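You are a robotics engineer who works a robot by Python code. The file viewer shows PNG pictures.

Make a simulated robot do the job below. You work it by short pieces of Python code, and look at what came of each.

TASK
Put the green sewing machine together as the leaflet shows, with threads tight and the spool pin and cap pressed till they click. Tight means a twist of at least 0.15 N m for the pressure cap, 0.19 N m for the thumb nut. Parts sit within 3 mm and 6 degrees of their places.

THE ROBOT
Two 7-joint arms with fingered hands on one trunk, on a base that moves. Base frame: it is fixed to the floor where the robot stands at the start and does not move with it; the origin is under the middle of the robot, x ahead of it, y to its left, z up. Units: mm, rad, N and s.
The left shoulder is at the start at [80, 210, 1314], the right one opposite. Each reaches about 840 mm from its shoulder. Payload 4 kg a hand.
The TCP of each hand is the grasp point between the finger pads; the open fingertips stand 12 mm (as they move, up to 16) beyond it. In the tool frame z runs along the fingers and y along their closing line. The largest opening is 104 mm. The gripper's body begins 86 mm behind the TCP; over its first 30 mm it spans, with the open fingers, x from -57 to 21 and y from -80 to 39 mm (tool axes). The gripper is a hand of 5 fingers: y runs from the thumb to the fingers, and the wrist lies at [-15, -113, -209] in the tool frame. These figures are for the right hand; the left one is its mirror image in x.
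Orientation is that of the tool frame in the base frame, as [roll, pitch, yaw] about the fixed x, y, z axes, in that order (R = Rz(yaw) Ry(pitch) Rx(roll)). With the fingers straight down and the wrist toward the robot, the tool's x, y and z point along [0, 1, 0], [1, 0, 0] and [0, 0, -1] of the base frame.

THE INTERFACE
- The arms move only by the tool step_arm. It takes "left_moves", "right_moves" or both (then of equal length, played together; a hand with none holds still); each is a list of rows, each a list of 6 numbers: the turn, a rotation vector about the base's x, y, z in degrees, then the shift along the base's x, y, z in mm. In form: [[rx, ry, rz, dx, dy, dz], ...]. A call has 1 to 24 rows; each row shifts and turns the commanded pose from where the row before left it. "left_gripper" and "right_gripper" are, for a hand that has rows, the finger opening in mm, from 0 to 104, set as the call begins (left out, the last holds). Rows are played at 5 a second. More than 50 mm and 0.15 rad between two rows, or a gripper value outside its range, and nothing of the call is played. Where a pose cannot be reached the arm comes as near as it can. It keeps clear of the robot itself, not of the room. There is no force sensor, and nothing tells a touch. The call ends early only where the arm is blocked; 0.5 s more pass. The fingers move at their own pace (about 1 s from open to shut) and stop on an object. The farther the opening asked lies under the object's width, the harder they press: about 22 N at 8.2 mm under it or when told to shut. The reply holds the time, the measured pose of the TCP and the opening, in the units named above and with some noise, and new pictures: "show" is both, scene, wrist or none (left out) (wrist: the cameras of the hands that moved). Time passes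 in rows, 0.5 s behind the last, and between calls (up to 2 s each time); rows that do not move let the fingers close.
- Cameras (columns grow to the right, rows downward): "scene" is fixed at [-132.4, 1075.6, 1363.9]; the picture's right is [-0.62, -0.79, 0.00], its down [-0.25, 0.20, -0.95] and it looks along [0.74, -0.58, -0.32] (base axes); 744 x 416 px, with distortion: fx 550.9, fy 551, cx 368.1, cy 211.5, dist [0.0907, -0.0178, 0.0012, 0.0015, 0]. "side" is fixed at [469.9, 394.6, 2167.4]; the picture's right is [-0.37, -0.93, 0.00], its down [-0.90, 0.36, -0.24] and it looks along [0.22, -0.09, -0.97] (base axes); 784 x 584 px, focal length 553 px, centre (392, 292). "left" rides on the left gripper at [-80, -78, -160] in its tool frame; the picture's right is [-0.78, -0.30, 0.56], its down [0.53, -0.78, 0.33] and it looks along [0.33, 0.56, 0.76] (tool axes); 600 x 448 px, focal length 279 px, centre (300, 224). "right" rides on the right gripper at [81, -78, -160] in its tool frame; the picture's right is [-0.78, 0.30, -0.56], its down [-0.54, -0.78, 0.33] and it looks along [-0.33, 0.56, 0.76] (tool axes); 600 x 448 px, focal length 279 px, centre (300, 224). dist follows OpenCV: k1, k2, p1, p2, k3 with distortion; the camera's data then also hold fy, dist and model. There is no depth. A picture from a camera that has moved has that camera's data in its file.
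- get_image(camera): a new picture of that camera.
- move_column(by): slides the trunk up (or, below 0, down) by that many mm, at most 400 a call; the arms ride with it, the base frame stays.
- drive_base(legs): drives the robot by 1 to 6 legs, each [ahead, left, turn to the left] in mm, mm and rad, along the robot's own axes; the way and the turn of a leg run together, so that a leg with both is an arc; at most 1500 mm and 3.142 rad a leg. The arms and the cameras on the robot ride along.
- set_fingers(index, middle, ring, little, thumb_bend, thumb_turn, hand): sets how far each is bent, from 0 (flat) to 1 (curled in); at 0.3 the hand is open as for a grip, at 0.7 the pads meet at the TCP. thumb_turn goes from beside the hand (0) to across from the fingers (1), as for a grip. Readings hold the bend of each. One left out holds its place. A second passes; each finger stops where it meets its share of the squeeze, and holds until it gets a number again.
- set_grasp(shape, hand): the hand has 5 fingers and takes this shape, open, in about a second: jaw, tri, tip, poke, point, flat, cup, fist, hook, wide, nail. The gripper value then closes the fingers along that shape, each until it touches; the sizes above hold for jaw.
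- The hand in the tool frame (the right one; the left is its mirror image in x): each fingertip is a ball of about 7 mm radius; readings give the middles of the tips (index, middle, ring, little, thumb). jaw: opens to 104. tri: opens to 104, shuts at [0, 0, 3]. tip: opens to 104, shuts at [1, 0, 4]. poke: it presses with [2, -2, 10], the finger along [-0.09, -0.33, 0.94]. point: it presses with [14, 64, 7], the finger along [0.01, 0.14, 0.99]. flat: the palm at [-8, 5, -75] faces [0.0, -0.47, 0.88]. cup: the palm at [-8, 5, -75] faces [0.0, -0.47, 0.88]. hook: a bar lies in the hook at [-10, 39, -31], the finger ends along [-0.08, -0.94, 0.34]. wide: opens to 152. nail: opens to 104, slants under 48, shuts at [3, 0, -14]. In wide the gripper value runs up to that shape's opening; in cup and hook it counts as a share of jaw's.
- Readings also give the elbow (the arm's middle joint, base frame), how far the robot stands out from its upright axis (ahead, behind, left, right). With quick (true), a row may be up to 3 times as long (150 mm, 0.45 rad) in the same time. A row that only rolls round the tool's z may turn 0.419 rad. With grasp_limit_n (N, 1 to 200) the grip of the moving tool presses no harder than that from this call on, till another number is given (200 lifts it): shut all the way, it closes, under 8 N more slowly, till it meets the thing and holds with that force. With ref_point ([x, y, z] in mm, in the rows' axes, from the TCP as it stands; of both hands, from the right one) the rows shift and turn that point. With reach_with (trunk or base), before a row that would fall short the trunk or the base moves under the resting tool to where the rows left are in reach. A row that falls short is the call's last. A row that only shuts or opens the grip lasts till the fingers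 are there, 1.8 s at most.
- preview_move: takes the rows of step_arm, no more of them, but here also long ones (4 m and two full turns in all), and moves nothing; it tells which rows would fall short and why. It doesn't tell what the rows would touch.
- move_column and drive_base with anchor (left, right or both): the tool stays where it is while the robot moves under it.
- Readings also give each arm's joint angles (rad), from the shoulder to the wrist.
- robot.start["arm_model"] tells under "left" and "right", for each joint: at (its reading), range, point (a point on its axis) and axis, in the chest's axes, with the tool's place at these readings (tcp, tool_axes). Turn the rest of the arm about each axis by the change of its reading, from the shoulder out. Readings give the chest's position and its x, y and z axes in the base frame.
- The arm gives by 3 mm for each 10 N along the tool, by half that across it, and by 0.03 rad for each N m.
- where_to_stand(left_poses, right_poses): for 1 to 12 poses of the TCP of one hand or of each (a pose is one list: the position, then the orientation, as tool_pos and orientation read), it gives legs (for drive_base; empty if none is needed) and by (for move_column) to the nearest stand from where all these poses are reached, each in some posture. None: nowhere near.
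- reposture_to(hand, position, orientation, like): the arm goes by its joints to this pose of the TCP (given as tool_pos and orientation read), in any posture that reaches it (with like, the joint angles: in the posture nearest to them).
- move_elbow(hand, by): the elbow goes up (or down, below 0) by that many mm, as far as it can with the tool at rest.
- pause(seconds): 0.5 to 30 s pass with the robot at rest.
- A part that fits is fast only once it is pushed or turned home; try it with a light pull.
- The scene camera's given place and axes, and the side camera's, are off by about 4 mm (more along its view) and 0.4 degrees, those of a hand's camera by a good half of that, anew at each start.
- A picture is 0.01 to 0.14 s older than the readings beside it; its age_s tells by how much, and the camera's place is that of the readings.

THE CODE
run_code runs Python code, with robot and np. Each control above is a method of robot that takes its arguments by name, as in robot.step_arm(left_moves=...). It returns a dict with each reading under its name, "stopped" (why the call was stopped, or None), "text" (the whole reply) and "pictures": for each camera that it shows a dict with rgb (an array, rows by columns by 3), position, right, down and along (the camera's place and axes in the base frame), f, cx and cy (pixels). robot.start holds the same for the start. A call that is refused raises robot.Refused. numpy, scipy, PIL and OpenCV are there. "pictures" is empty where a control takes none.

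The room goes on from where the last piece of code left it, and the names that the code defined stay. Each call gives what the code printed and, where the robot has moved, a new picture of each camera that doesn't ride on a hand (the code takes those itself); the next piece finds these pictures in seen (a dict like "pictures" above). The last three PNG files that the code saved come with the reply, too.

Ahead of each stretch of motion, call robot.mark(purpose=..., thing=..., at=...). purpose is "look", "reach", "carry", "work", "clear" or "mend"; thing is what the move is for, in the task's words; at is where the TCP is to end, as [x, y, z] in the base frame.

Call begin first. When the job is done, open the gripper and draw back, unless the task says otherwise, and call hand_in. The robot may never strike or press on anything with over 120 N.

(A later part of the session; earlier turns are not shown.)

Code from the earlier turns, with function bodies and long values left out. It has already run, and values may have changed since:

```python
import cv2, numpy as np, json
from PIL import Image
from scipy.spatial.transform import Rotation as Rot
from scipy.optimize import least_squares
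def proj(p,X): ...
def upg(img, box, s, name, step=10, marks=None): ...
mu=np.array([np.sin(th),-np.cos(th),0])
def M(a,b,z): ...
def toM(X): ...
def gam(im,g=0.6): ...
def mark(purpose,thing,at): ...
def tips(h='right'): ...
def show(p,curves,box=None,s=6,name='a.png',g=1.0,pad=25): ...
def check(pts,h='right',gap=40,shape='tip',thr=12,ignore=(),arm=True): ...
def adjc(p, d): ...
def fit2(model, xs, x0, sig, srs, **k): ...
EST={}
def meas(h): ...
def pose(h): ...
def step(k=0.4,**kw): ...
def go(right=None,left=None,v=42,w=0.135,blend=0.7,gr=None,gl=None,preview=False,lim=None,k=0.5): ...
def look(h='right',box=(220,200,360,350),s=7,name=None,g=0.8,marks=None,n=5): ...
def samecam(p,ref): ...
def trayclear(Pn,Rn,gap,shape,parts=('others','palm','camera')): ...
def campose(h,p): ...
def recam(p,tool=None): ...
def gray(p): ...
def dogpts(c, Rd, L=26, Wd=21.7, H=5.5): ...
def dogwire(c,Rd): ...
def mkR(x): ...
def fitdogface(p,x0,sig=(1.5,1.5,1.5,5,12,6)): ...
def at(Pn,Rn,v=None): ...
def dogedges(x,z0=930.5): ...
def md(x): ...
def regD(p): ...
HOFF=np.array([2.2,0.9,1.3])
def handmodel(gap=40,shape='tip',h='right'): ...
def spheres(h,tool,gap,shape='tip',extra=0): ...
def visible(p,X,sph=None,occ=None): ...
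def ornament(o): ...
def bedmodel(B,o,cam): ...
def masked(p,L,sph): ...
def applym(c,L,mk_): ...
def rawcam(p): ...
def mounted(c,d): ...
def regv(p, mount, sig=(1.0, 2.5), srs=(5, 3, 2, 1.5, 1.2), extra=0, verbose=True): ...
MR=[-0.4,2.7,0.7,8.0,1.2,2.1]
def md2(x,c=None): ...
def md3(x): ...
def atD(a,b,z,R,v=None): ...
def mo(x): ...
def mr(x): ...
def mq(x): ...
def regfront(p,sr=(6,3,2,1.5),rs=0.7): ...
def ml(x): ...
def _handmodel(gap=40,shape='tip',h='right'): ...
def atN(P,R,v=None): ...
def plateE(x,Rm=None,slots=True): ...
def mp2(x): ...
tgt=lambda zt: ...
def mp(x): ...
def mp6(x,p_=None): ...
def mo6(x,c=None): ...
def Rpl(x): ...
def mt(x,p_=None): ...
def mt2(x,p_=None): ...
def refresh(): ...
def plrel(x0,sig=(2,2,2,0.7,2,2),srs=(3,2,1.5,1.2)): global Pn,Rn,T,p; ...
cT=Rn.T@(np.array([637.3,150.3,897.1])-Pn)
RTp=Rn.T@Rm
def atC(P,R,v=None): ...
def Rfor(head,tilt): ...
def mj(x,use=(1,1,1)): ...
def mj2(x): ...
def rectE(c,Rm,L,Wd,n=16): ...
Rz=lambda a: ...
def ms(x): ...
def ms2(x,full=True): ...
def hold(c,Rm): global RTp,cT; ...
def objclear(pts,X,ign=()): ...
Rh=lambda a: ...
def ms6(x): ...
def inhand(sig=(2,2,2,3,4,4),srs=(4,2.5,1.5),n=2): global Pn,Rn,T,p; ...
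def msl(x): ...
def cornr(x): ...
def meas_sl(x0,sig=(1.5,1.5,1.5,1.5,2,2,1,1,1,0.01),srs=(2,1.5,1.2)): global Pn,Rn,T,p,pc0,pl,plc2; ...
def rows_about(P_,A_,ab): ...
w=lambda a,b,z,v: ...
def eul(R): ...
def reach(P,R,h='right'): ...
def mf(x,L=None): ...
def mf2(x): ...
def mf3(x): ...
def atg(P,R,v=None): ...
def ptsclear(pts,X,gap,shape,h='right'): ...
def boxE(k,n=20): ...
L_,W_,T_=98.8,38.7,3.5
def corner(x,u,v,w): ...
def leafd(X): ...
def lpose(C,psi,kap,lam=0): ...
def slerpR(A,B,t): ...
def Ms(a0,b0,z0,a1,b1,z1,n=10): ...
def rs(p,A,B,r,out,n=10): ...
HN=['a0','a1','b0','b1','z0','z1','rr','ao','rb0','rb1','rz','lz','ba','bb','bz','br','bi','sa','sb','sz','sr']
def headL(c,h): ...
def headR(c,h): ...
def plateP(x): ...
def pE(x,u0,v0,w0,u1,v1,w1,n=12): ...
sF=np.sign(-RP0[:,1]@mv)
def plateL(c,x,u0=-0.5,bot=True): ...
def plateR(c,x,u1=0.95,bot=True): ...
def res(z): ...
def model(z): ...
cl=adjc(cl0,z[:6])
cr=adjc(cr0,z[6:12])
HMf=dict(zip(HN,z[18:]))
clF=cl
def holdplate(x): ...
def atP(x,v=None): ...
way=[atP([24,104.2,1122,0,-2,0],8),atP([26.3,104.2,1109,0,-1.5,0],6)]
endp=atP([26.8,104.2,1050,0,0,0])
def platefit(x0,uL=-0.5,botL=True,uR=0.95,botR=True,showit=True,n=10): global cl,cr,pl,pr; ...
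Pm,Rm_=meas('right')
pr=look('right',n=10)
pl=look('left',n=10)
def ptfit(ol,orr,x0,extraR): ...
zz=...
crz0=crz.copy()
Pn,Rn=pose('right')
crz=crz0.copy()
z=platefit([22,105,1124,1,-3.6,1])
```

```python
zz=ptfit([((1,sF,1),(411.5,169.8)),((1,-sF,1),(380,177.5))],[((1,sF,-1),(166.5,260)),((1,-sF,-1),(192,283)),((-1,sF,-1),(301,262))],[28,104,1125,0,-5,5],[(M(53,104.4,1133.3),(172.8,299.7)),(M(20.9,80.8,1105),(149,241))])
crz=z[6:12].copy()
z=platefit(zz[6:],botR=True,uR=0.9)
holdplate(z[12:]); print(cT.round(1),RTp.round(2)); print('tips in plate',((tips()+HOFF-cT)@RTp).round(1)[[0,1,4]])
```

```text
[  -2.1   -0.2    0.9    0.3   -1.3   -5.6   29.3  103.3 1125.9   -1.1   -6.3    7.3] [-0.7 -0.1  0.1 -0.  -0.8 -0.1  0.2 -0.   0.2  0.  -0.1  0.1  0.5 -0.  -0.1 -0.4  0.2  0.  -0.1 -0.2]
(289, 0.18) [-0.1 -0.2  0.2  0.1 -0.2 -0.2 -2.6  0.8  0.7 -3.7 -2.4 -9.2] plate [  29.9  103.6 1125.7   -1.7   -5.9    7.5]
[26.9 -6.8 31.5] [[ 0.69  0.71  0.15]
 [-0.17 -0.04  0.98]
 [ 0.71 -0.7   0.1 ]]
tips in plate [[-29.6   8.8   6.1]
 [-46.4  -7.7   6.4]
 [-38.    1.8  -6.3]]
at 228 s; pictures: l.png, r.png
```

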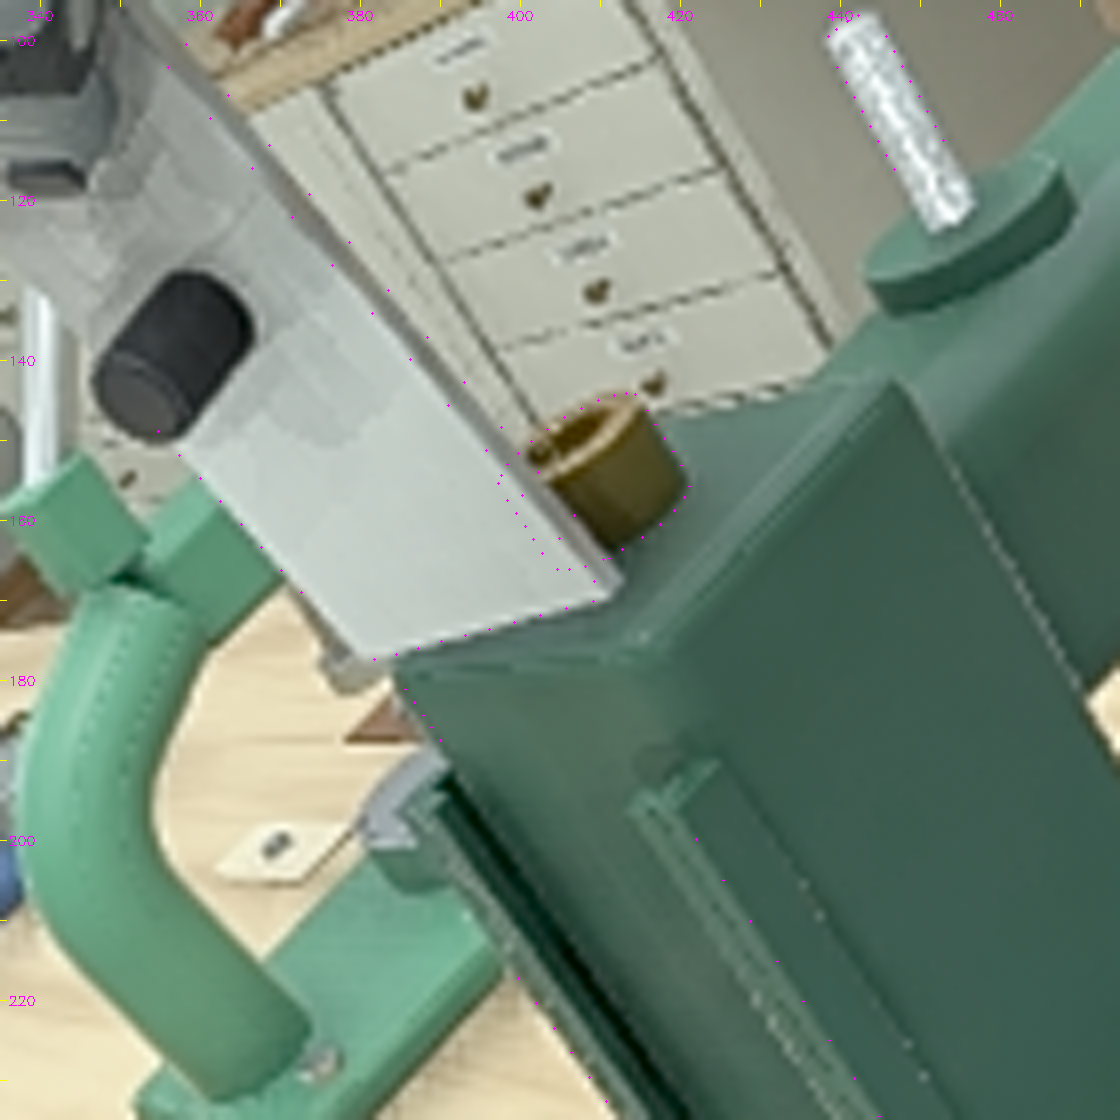

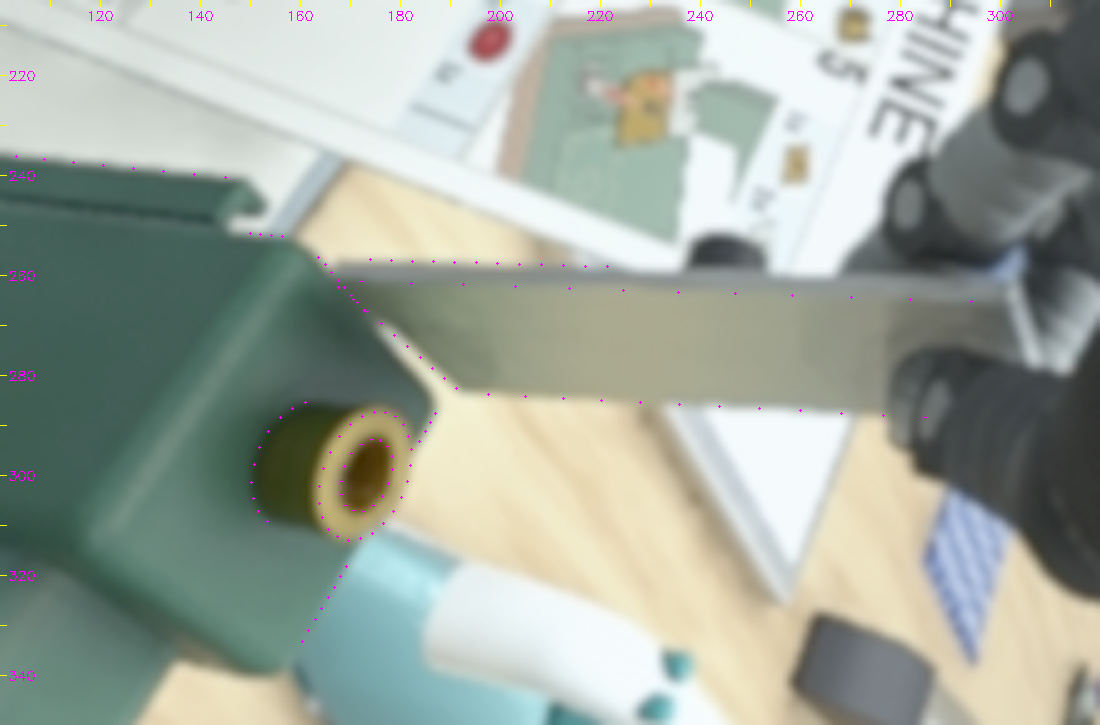

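```python
way=[atP([19,104.0,1126,0,-3.5,1],8),atP([20,104.2,1113,0,-3,0],8),atP([28.3,104.2,1111,0,-3,0],6)]
mark('carry','face plate',way[-1][0])
go(right=way,k=0.3,blend=0.4)
print(tips())
z=platefit([27.3,104.2,1111,0,-2.3,0],botR=False,uR=0.6)
```

```text
right n 5 at [ 690.3  533.5 1202.2] err [-1.   0.5  0. ] [-0.43  0.11  0.13] gap 0.0 q [-0.58  1.08 -0.46  1.24  0.34 -1.17 -0.77] elb [ 475.  176. 1158.]
[[  6.9   5.4   3.6]
 [ -8.5   4.9   3.4]
 [-24.8  -5.7 -64.6]
 [-37.8  -4.1 -71.3]
 [  2.6  -7.3   3.1]]
(236, 0.17) [-0.1 -0.3 -0.1 -0.5 -0.2  0.7 -3.   1.8  0.5 -2.  -3.1 -8.7] plate [  27.   102.9 1108.9   -1.7   -3.1    2.4]
at 230 s; pictures: scene, side, l.png, r.png
```

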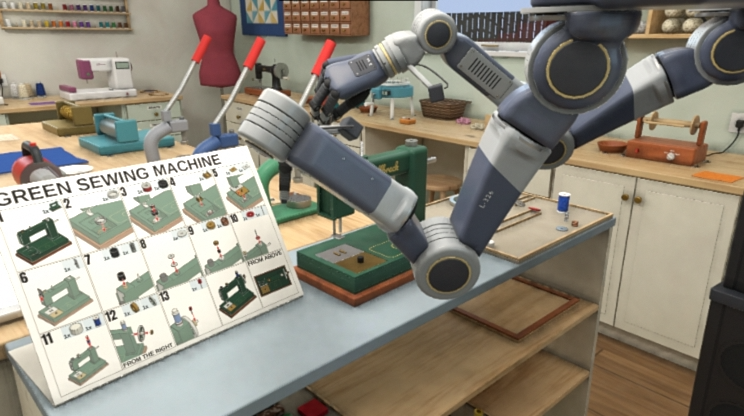

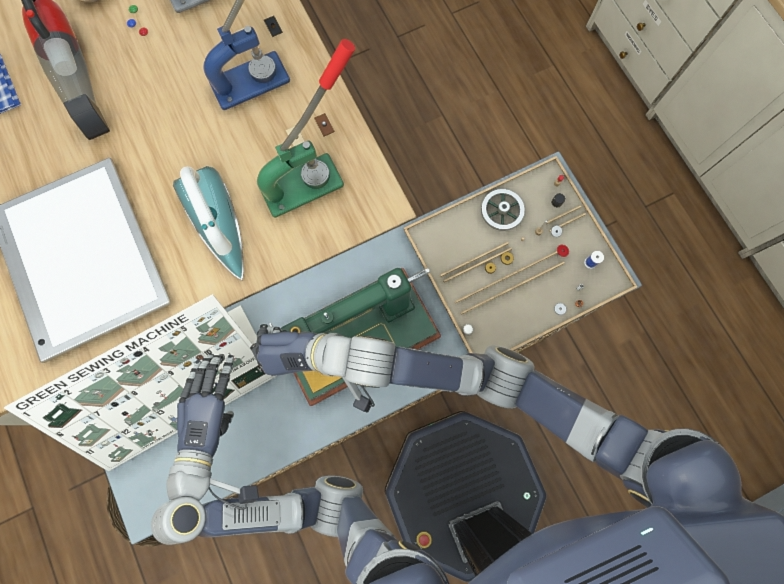

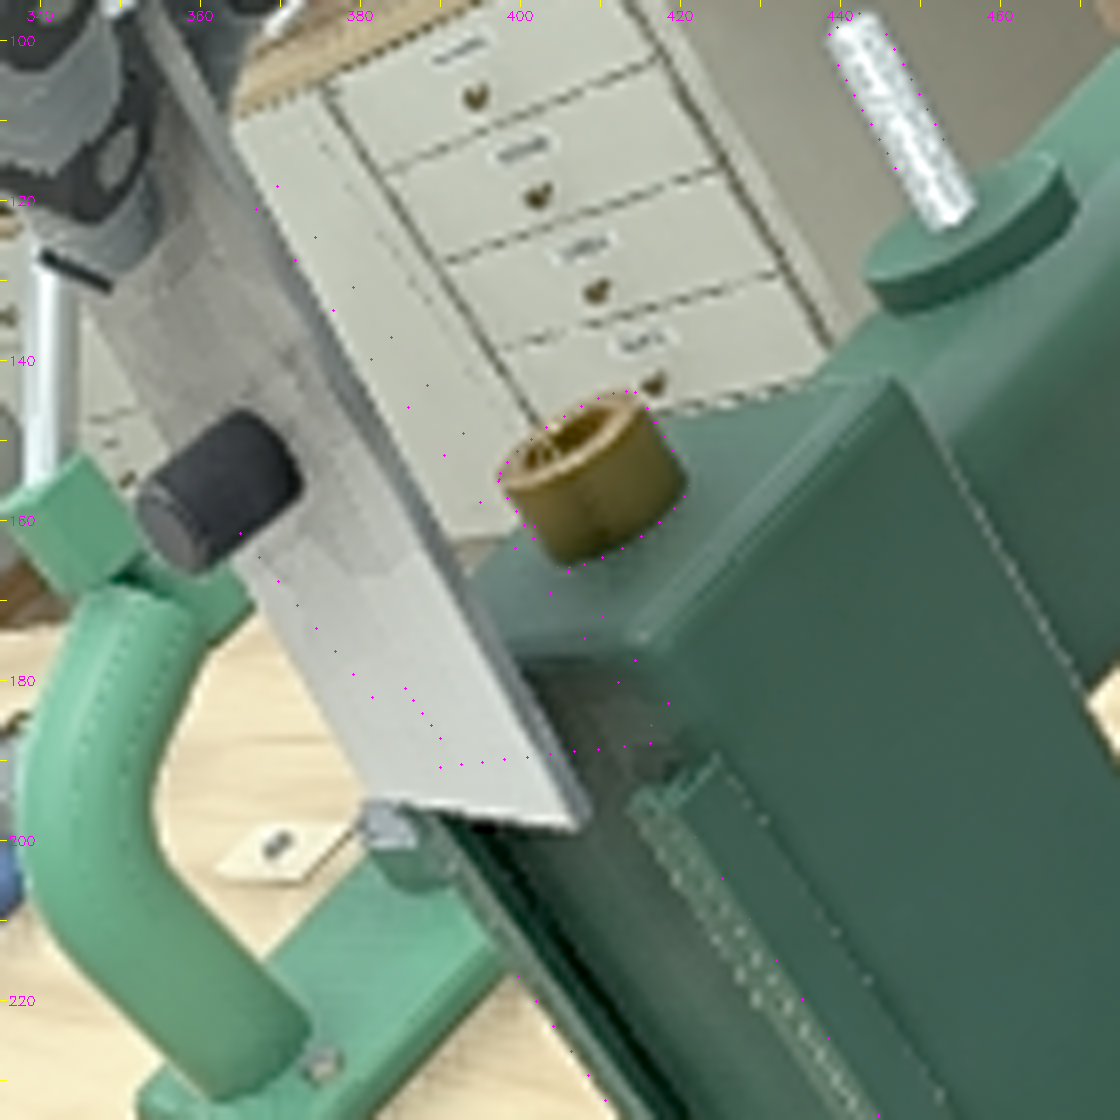

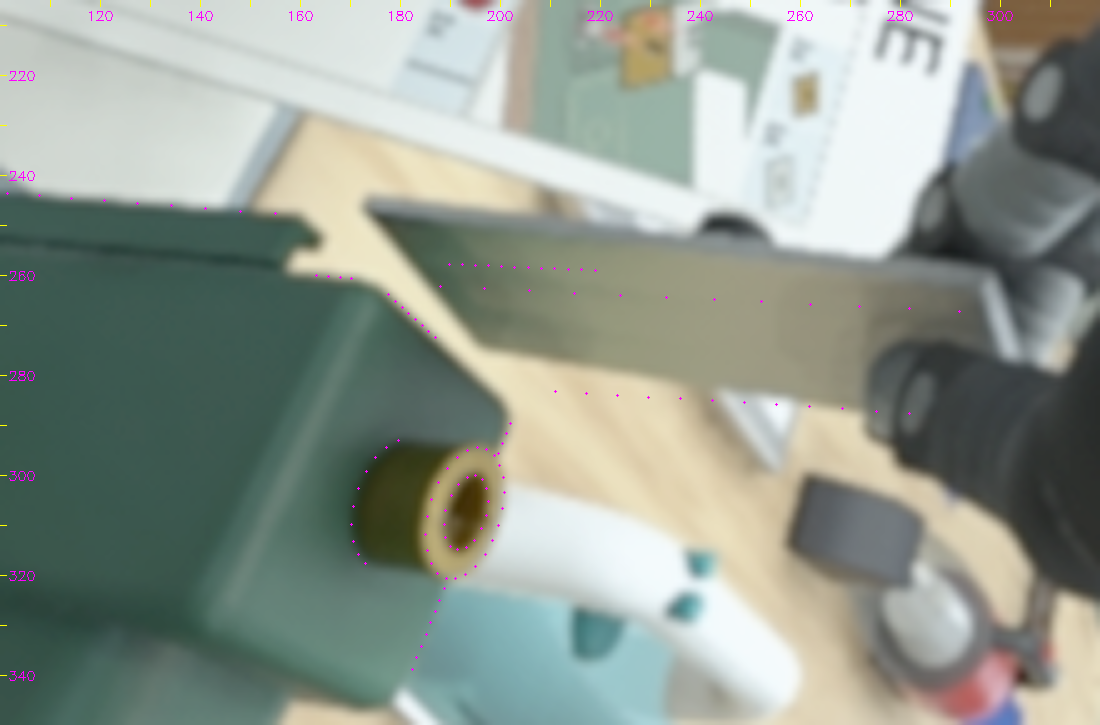

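```python
crz=z[6:12].copy()
zz=ptfit([((1,sF,1),(407.3,198.7)),((1,-sF,1),(381,194.8))],[((1,sF,-1),(172.5,247.3)),((1,-sF,-1),(196,274.3)),((-1,sF,-1),(296.5,260.8))],[18,104,1111,0,3,-5],[(M(53,104.4,1133.3),(193,307.4)),(M(20.9,80.8,1105),(160,248))])
z=platefit(zz[6:],botR=True,uR=0.9)
holdplate(z[12:]); print(cT.round(1),RTp.round(2)); print('tips in plate',((tips()+HOFF-cT)@RTp).round(1)[[0,1,4]])
```

```text
[  -3.1    1.8    0.8   -2.5   -2.8   -8.7   16.4  105.8 1109.3    2.5    3.4   -5.2] [-0.7 -0.4 -0.3 -0.  -0.8 -0.2 -0.1  0.1  0.1  0.   0.1 -0.   0.7  0.2 -0.   0.   0.1 -0.1  0.   0. ]
(298, 0.2) [-0.2 -0.2  0.1 -0.4  0.   0.4 -3.1  1.8  0.6 -3.1 -3.1 -8.2] plate [  16.5  106.  1109.5    2.6    4.5   -5.8]
[28.9 -1.6 32.8] [[ 0.66  0.75 -0.02]
 [-0.04  0.06  1.  ]
 [ 0.75 -0.66  0.07]]
tips in plate [[-34.3   4.1   6.3]
 [-44.6  -7.3   6.1]
 [-37.    0.4  -6.3]]
at 230 s; pictures: l.png, r.png
```

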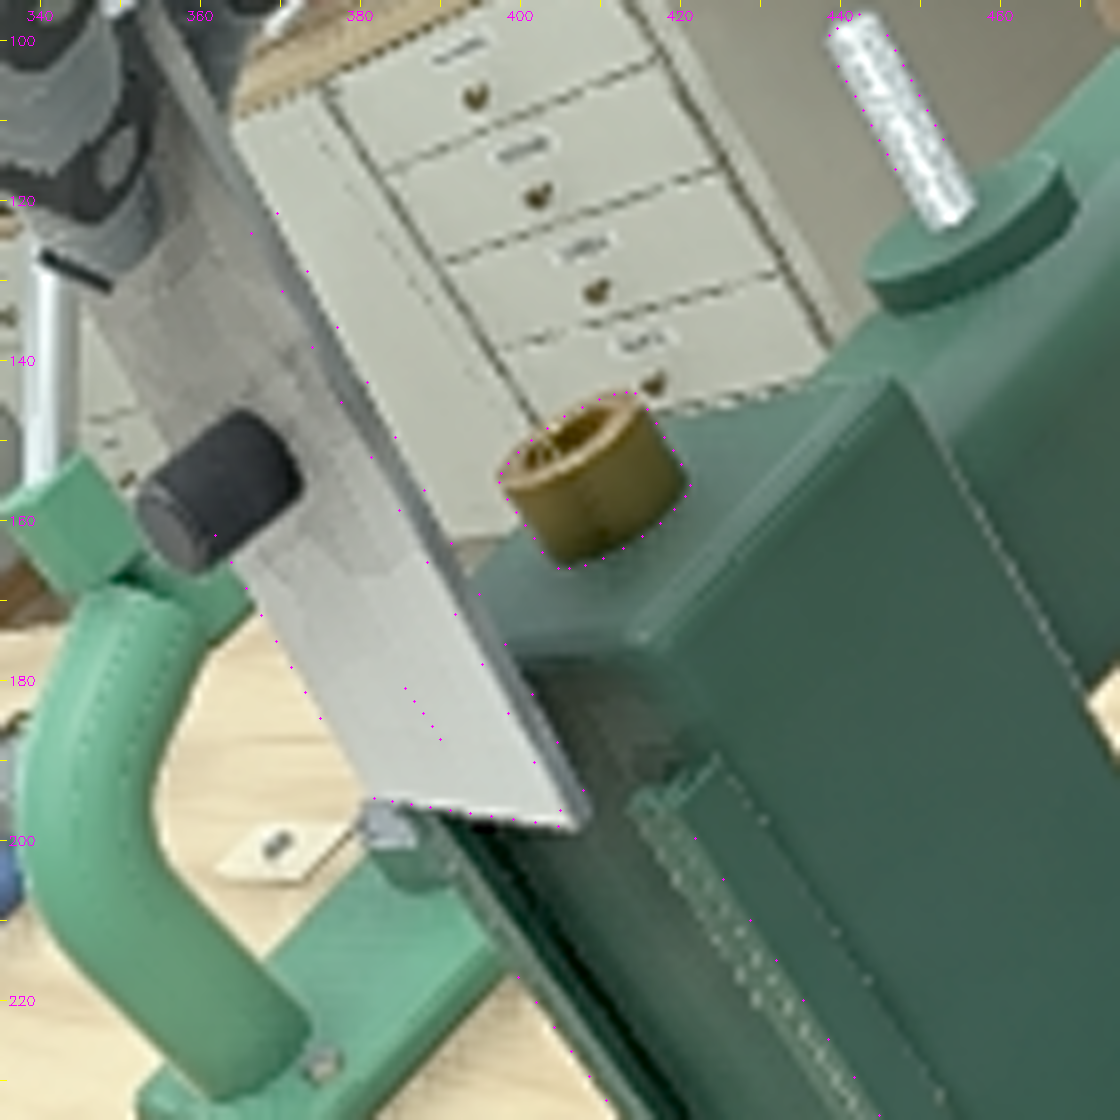

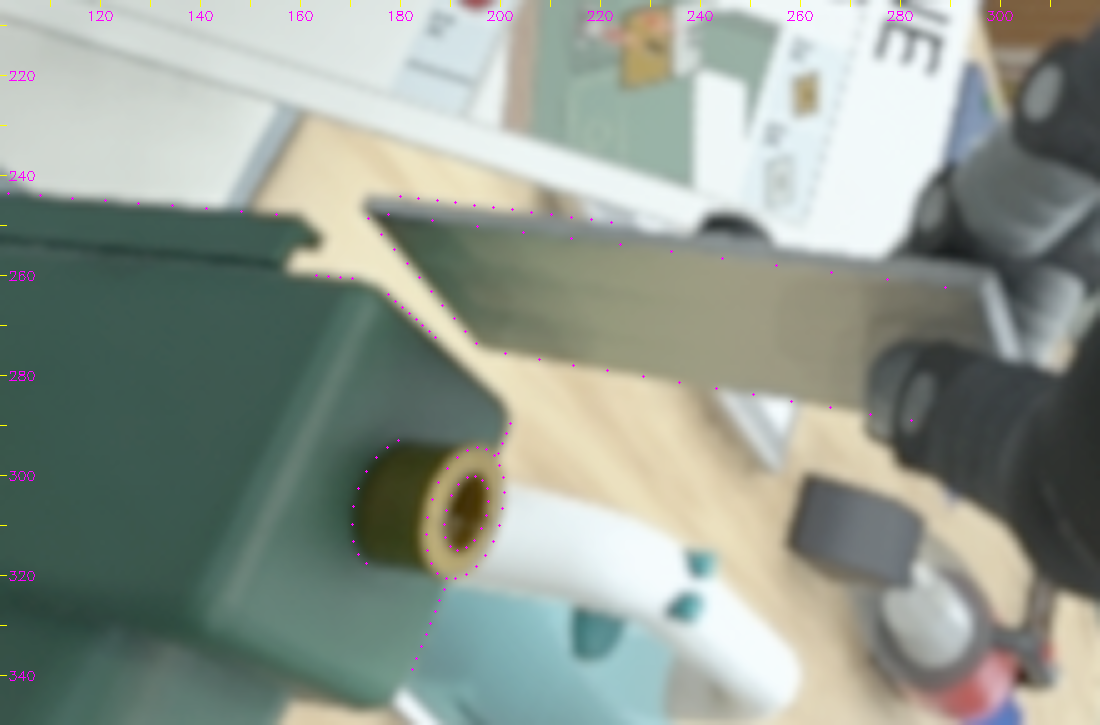

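```python
way=[atP([29.0,104.2,1110.5,0,-2,1],4)]
go(right=way,k=0.3,blend=0.4,w=0.07)
print(tips())
z=platefit([27.3,104.2,1110,0,-1,0],botR=False,uR=0.6)
print('tips in plate',((tips()+HOFF-cT)@RTp).round(1)[[0,1,4]])
```

```text
right n 4 at [ 693.7  531.2 1203.3] err [-0.2 -0.  -0.3] [ 0.43  0.11 -0.02] gap 0.0 q [-0.57  1.17 -0.45  1.13  0.49 -1.26 -0.94] elb [ 486.  180. 1179.]
[[  8.4   4.3   3.9]
 [ -8.5   4.9   3.4]
 [-24.8  -5.7 -64.6]
 [-37.8  -4.1 -71.3]
 [  2.6  -7.3   3.1]]
(284, 0.17) [-0.1  0.  -0.  -0.7  0.1  0.7 -2.7  2.2  1.1  1.8 -0.9 -8.8] plate [  25.3  103.9 1109.8   -0.3   -0.2    4.1]
tips in plate [[-33.    4.9   5.2]
 [-44.6  -7.3   6.1]
 [-37.    0.4  -6.3]]
at 231 s; pictures: scene, side, l.png, r.png
```

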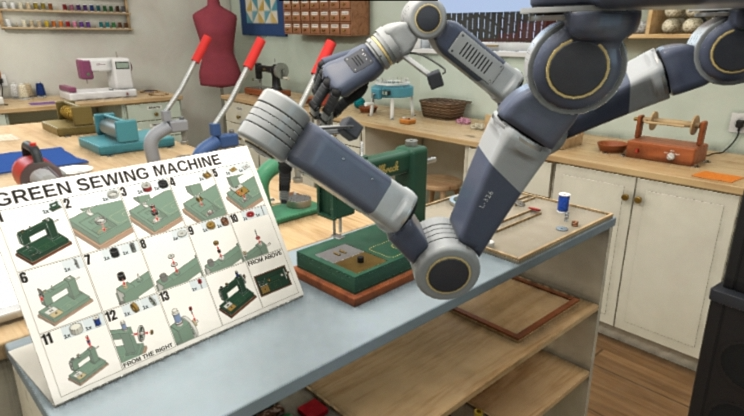

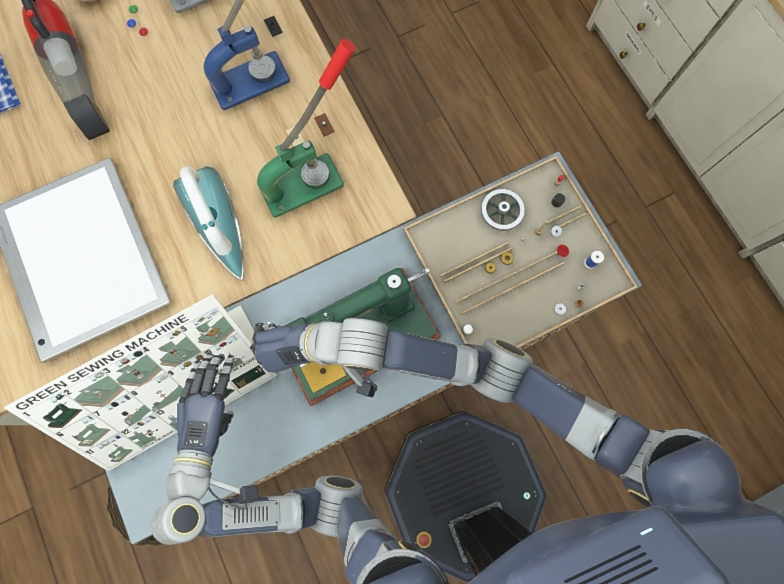

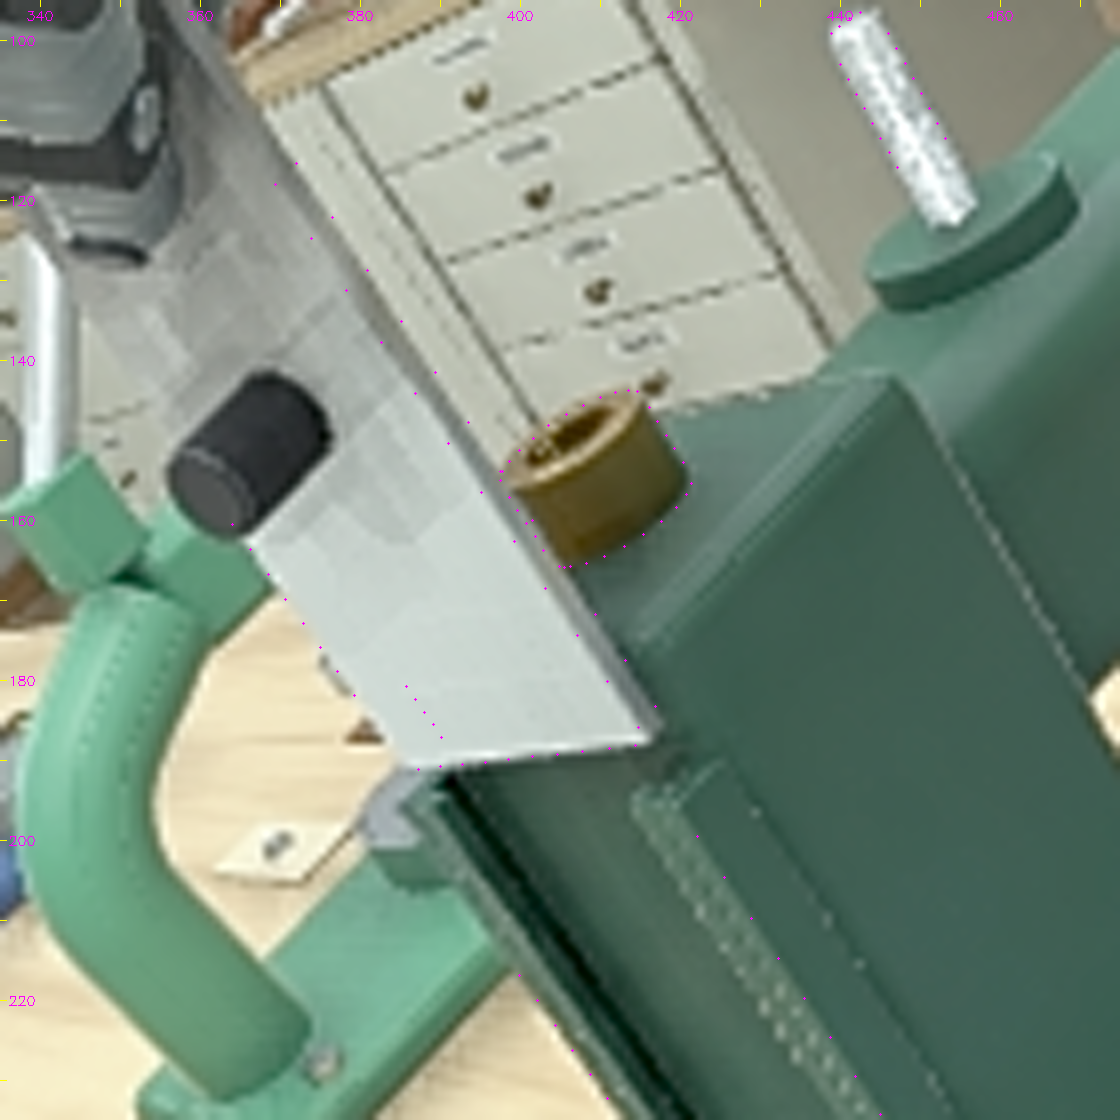

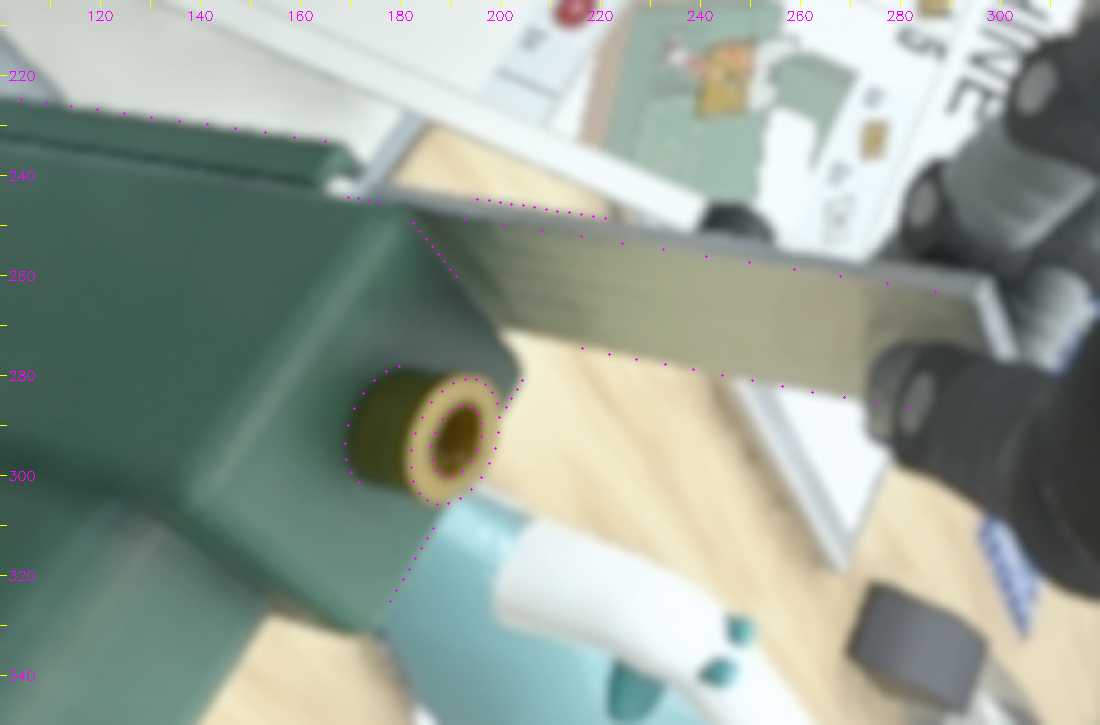

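```python
crz=z[6:12].copy(); holdplate(z[12:])
way=[atP([27.0,104.2,1108.5,0,-0.4,-0.8],4)]
go(right=way,k=0.3,blend=0.4,w=0.05)
z=platefit([27,104.2,1108.5,0,-0.3,0],botR=False,uR=0.6)
print('tips in plate',((tips()+HOFF-cT)@RTp).round(1)[[0,1,4]])
```

```text
right n 3 at [ 695.   529.5 1202.5] err [ 1.2 -0.3  0.3] [ 0.01 -0.22 -0.09] gap 0.0 q [-0.58  1.17 -0.47  1.15  0.4  -1.27 -0.84] elb [ 486.  185. 1179.]
(283, 0.2) [-0.1 -0.1  0.  -0.5 -0.1  0.4 -2.1  1.8  0.4  0.3 -3.8 -9.3] plate [  26.3  103.9 1108.4   -0.7    0.8    0.4]
tips in plate [[-33.4   4.9   4.3]
 [-45.   -7.3   4.8]
 [-37.7   1.1  -7.4]]
at 232 s; pictures: scene, side, l.png, r.png
```

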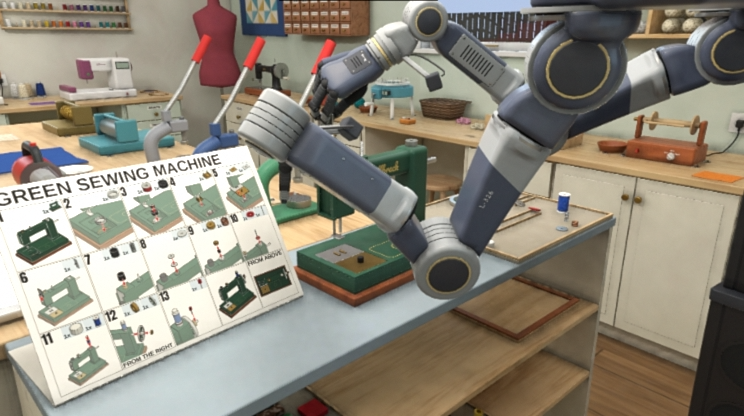

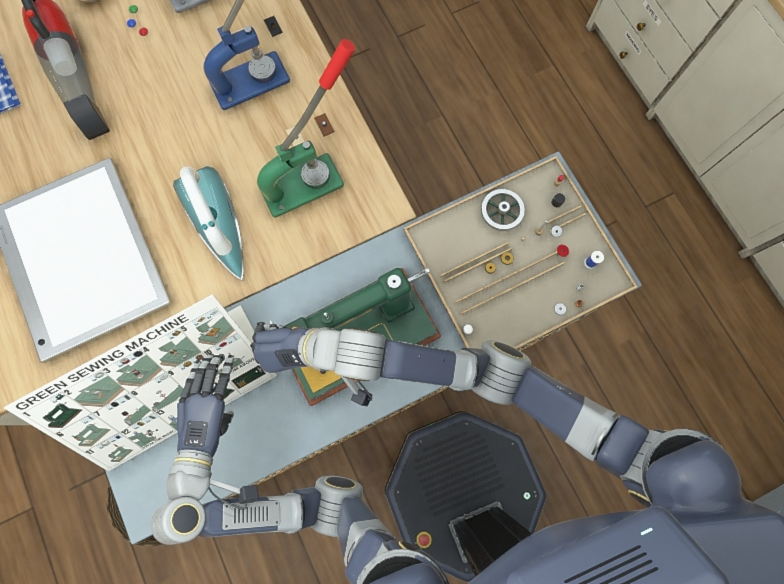

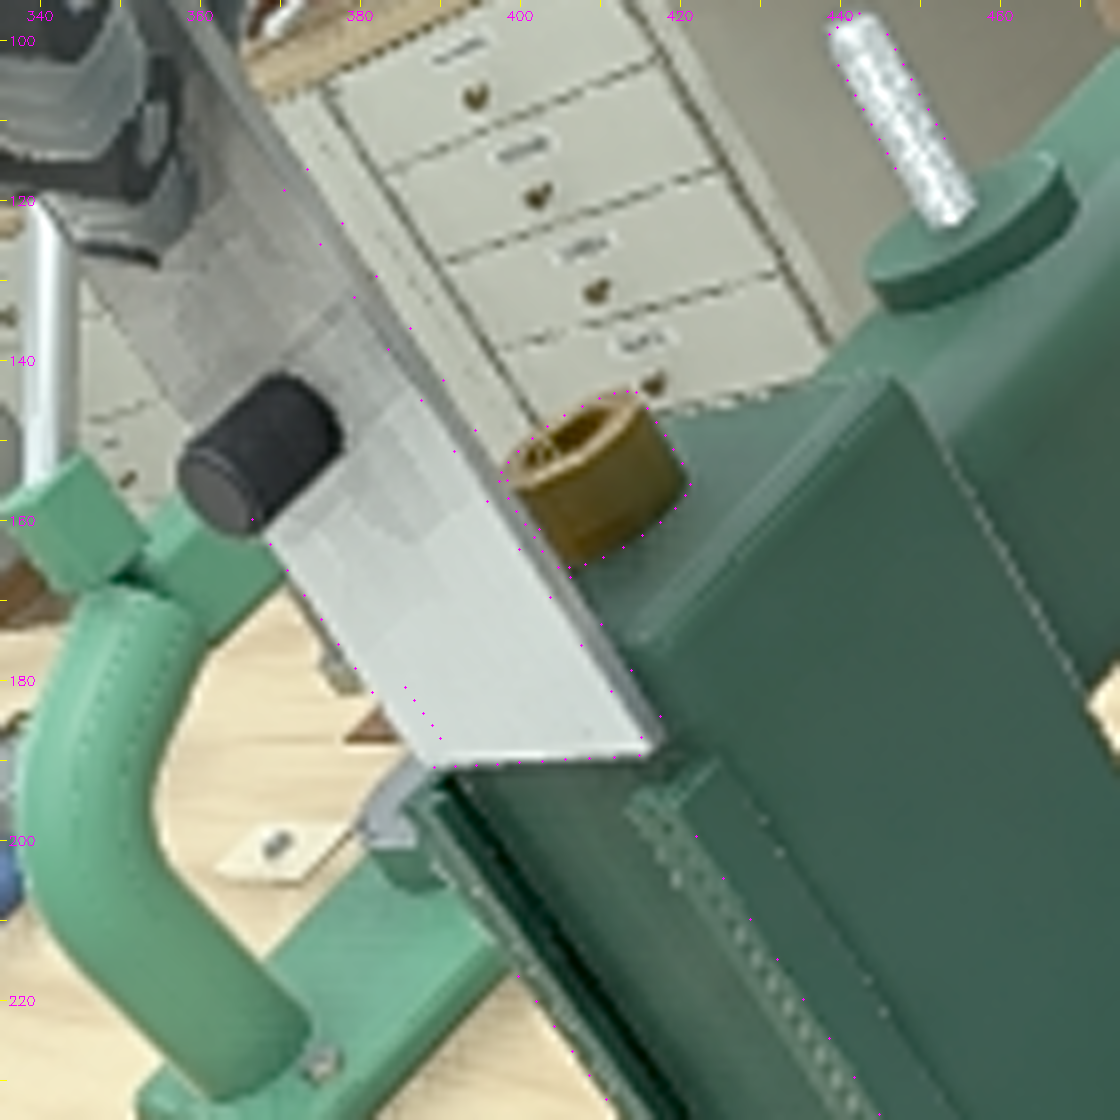

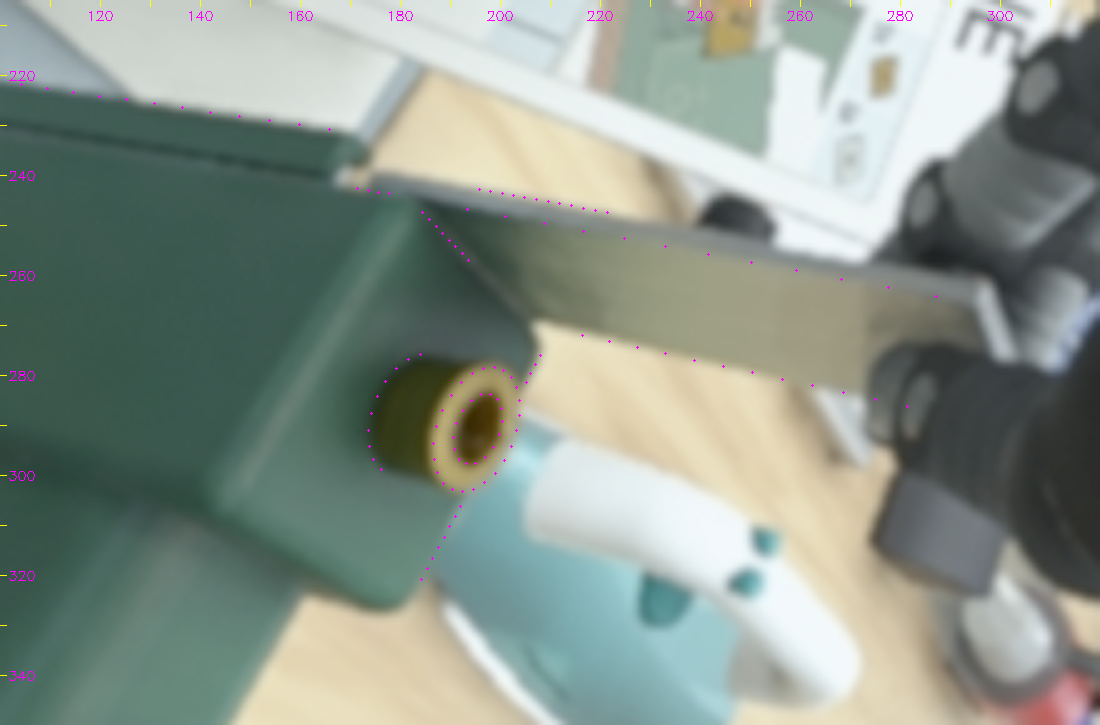

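```python
crz=z[6:12].copy(); holdplate(z[12:])
way=[atP([26.6,104.2,1099.5,0,0.2,0],3)]
go(right=way,k=0.2,blend=0.3,w=0.05)
z=platefit([26.4,104.2,1099.5,0,0.3,0],botR=False,uR=0.5)
print(tips(),'tips in plate',((tips()+HOFF-cT)@RTp).round(1)[[0,1,4]])
```

```text
right n 4 at [ 693.8  531.1 1197.5] err [0.6 0.8 4.2] [ 0.34 -0.25 -0.13] gap 0.0 q [-0.59  1.15 -0.48  1.15  0.37 -1.25 -0.82] elb [ 481.  184. 1178.]
(231, 0.15) [-0.1 -0.3  0.2  0.4 -0.5 -0.9 -2.4  2.4  0.8  0.6 -5.3 -8.9] plate [  26.5  102.4 1098.5   -1.1   -0.2    0.5]
[[  8.4   4.3   3.9]
 [ -8.5   4.9   3.4]
 [-24.8  -5.7 -64.6]
 [-37.8  -4.1 -71.3]
 [  1.   -7.5   3. ]] tips in plate [[-33.4   5.3   5.3]
 [-45.2  -6.8   5.9]
 [-39.2   0.6  -6.5]]
at 233 s; pictures: scene, side, l.png, r.png
```

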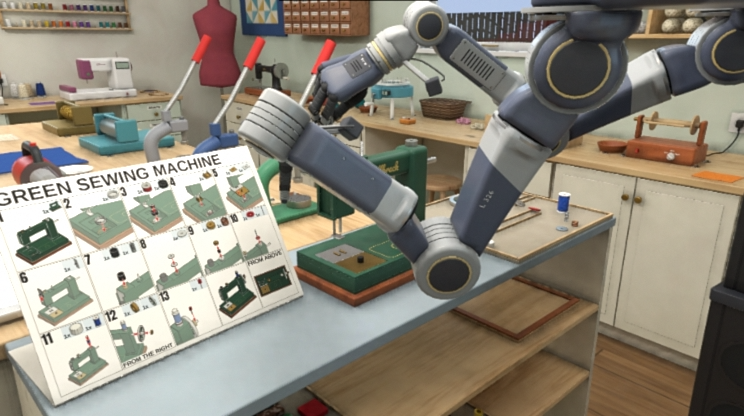

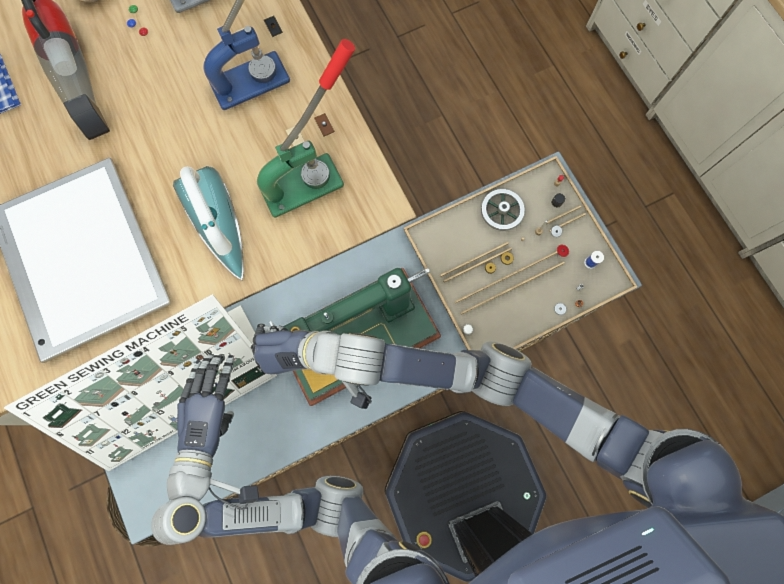

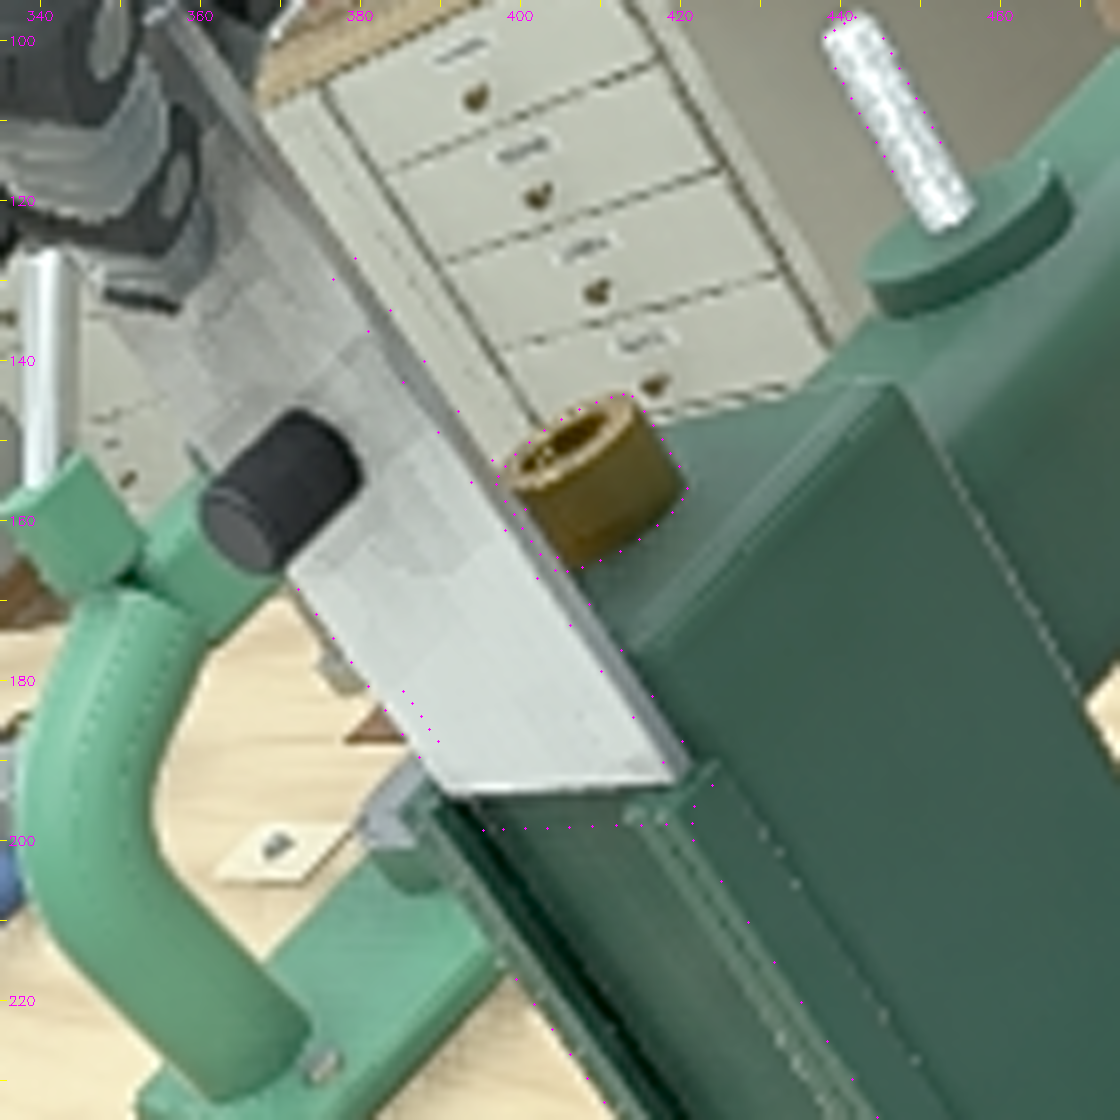

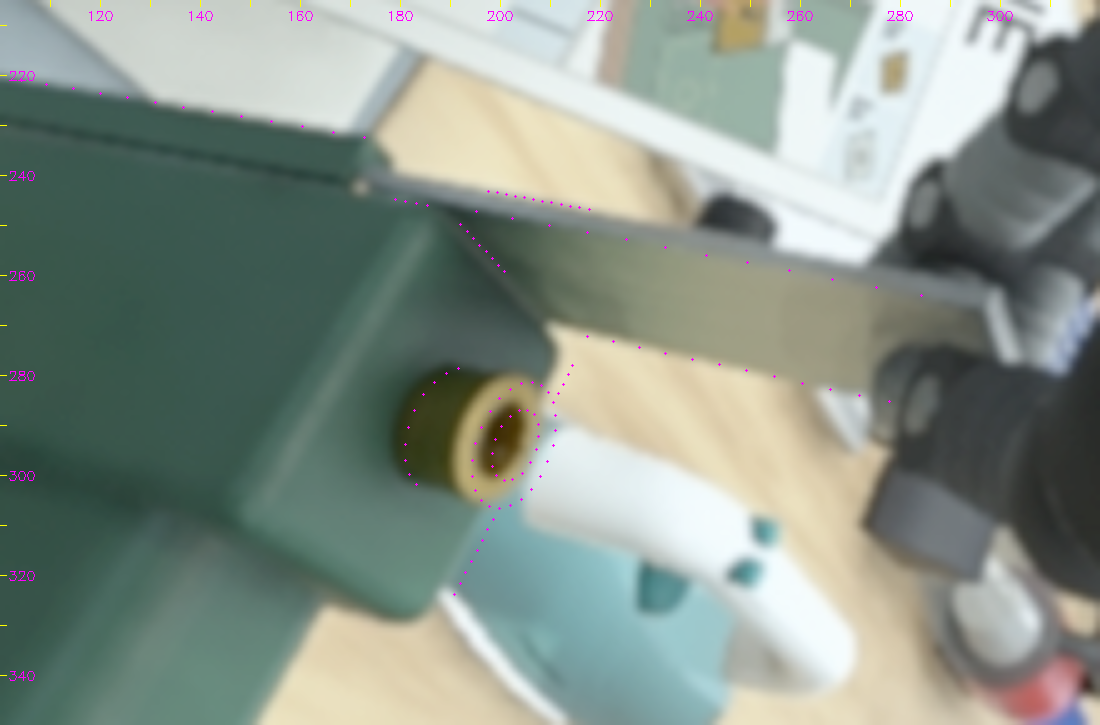

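```python
cmd=(EST['right'][0]-0.2*step.dev,EST['right'][1]); EST['right']=(cmd[0]+step.dev*[0.2,0.2,1],cmd[1])
z=platefit([26.4,103.5,1104,0,0.3,0],botR=False,uR=0.6,n=16,showit=False)
EST['right']=cmd
a=upg(gam(pl['rgb'],0.6),(380,180,432,210),22,None)
b=upg(gam(clF['rgb'],0.6),(380,180,432,210),22,None)
Image.fromarray(np.vstack([a,b])).save('l.png')
upg(gam(pr['rgb'],0.6),(155,222,215,275),16,'r.png');
c,Rm=plateP(z[12:]); print([toM(c+Rm@[L_/2,v*W_/2,w*T_/2]).round(1) for v in(sF,-sF) for w in(1,-1)])
```

```text
(281, 0.17) [ -0.1  -0.3   0.1   0.4  -0.6  -0.9  -2.3   2.4  -0.2   3.3  -5.4 -10.9] plate [  26.5  102.5 1104.4   -1.2   -0.1    0.4]
[array([  24.8,   83.2, 1104.8]), array([  28.3,   83.2, 1104.8]), array([  24.6,  121.9, 1104. ]), array([  28.1,  121.9, 1104. ])]
at 233 s; pictures: l.png, r.png
```

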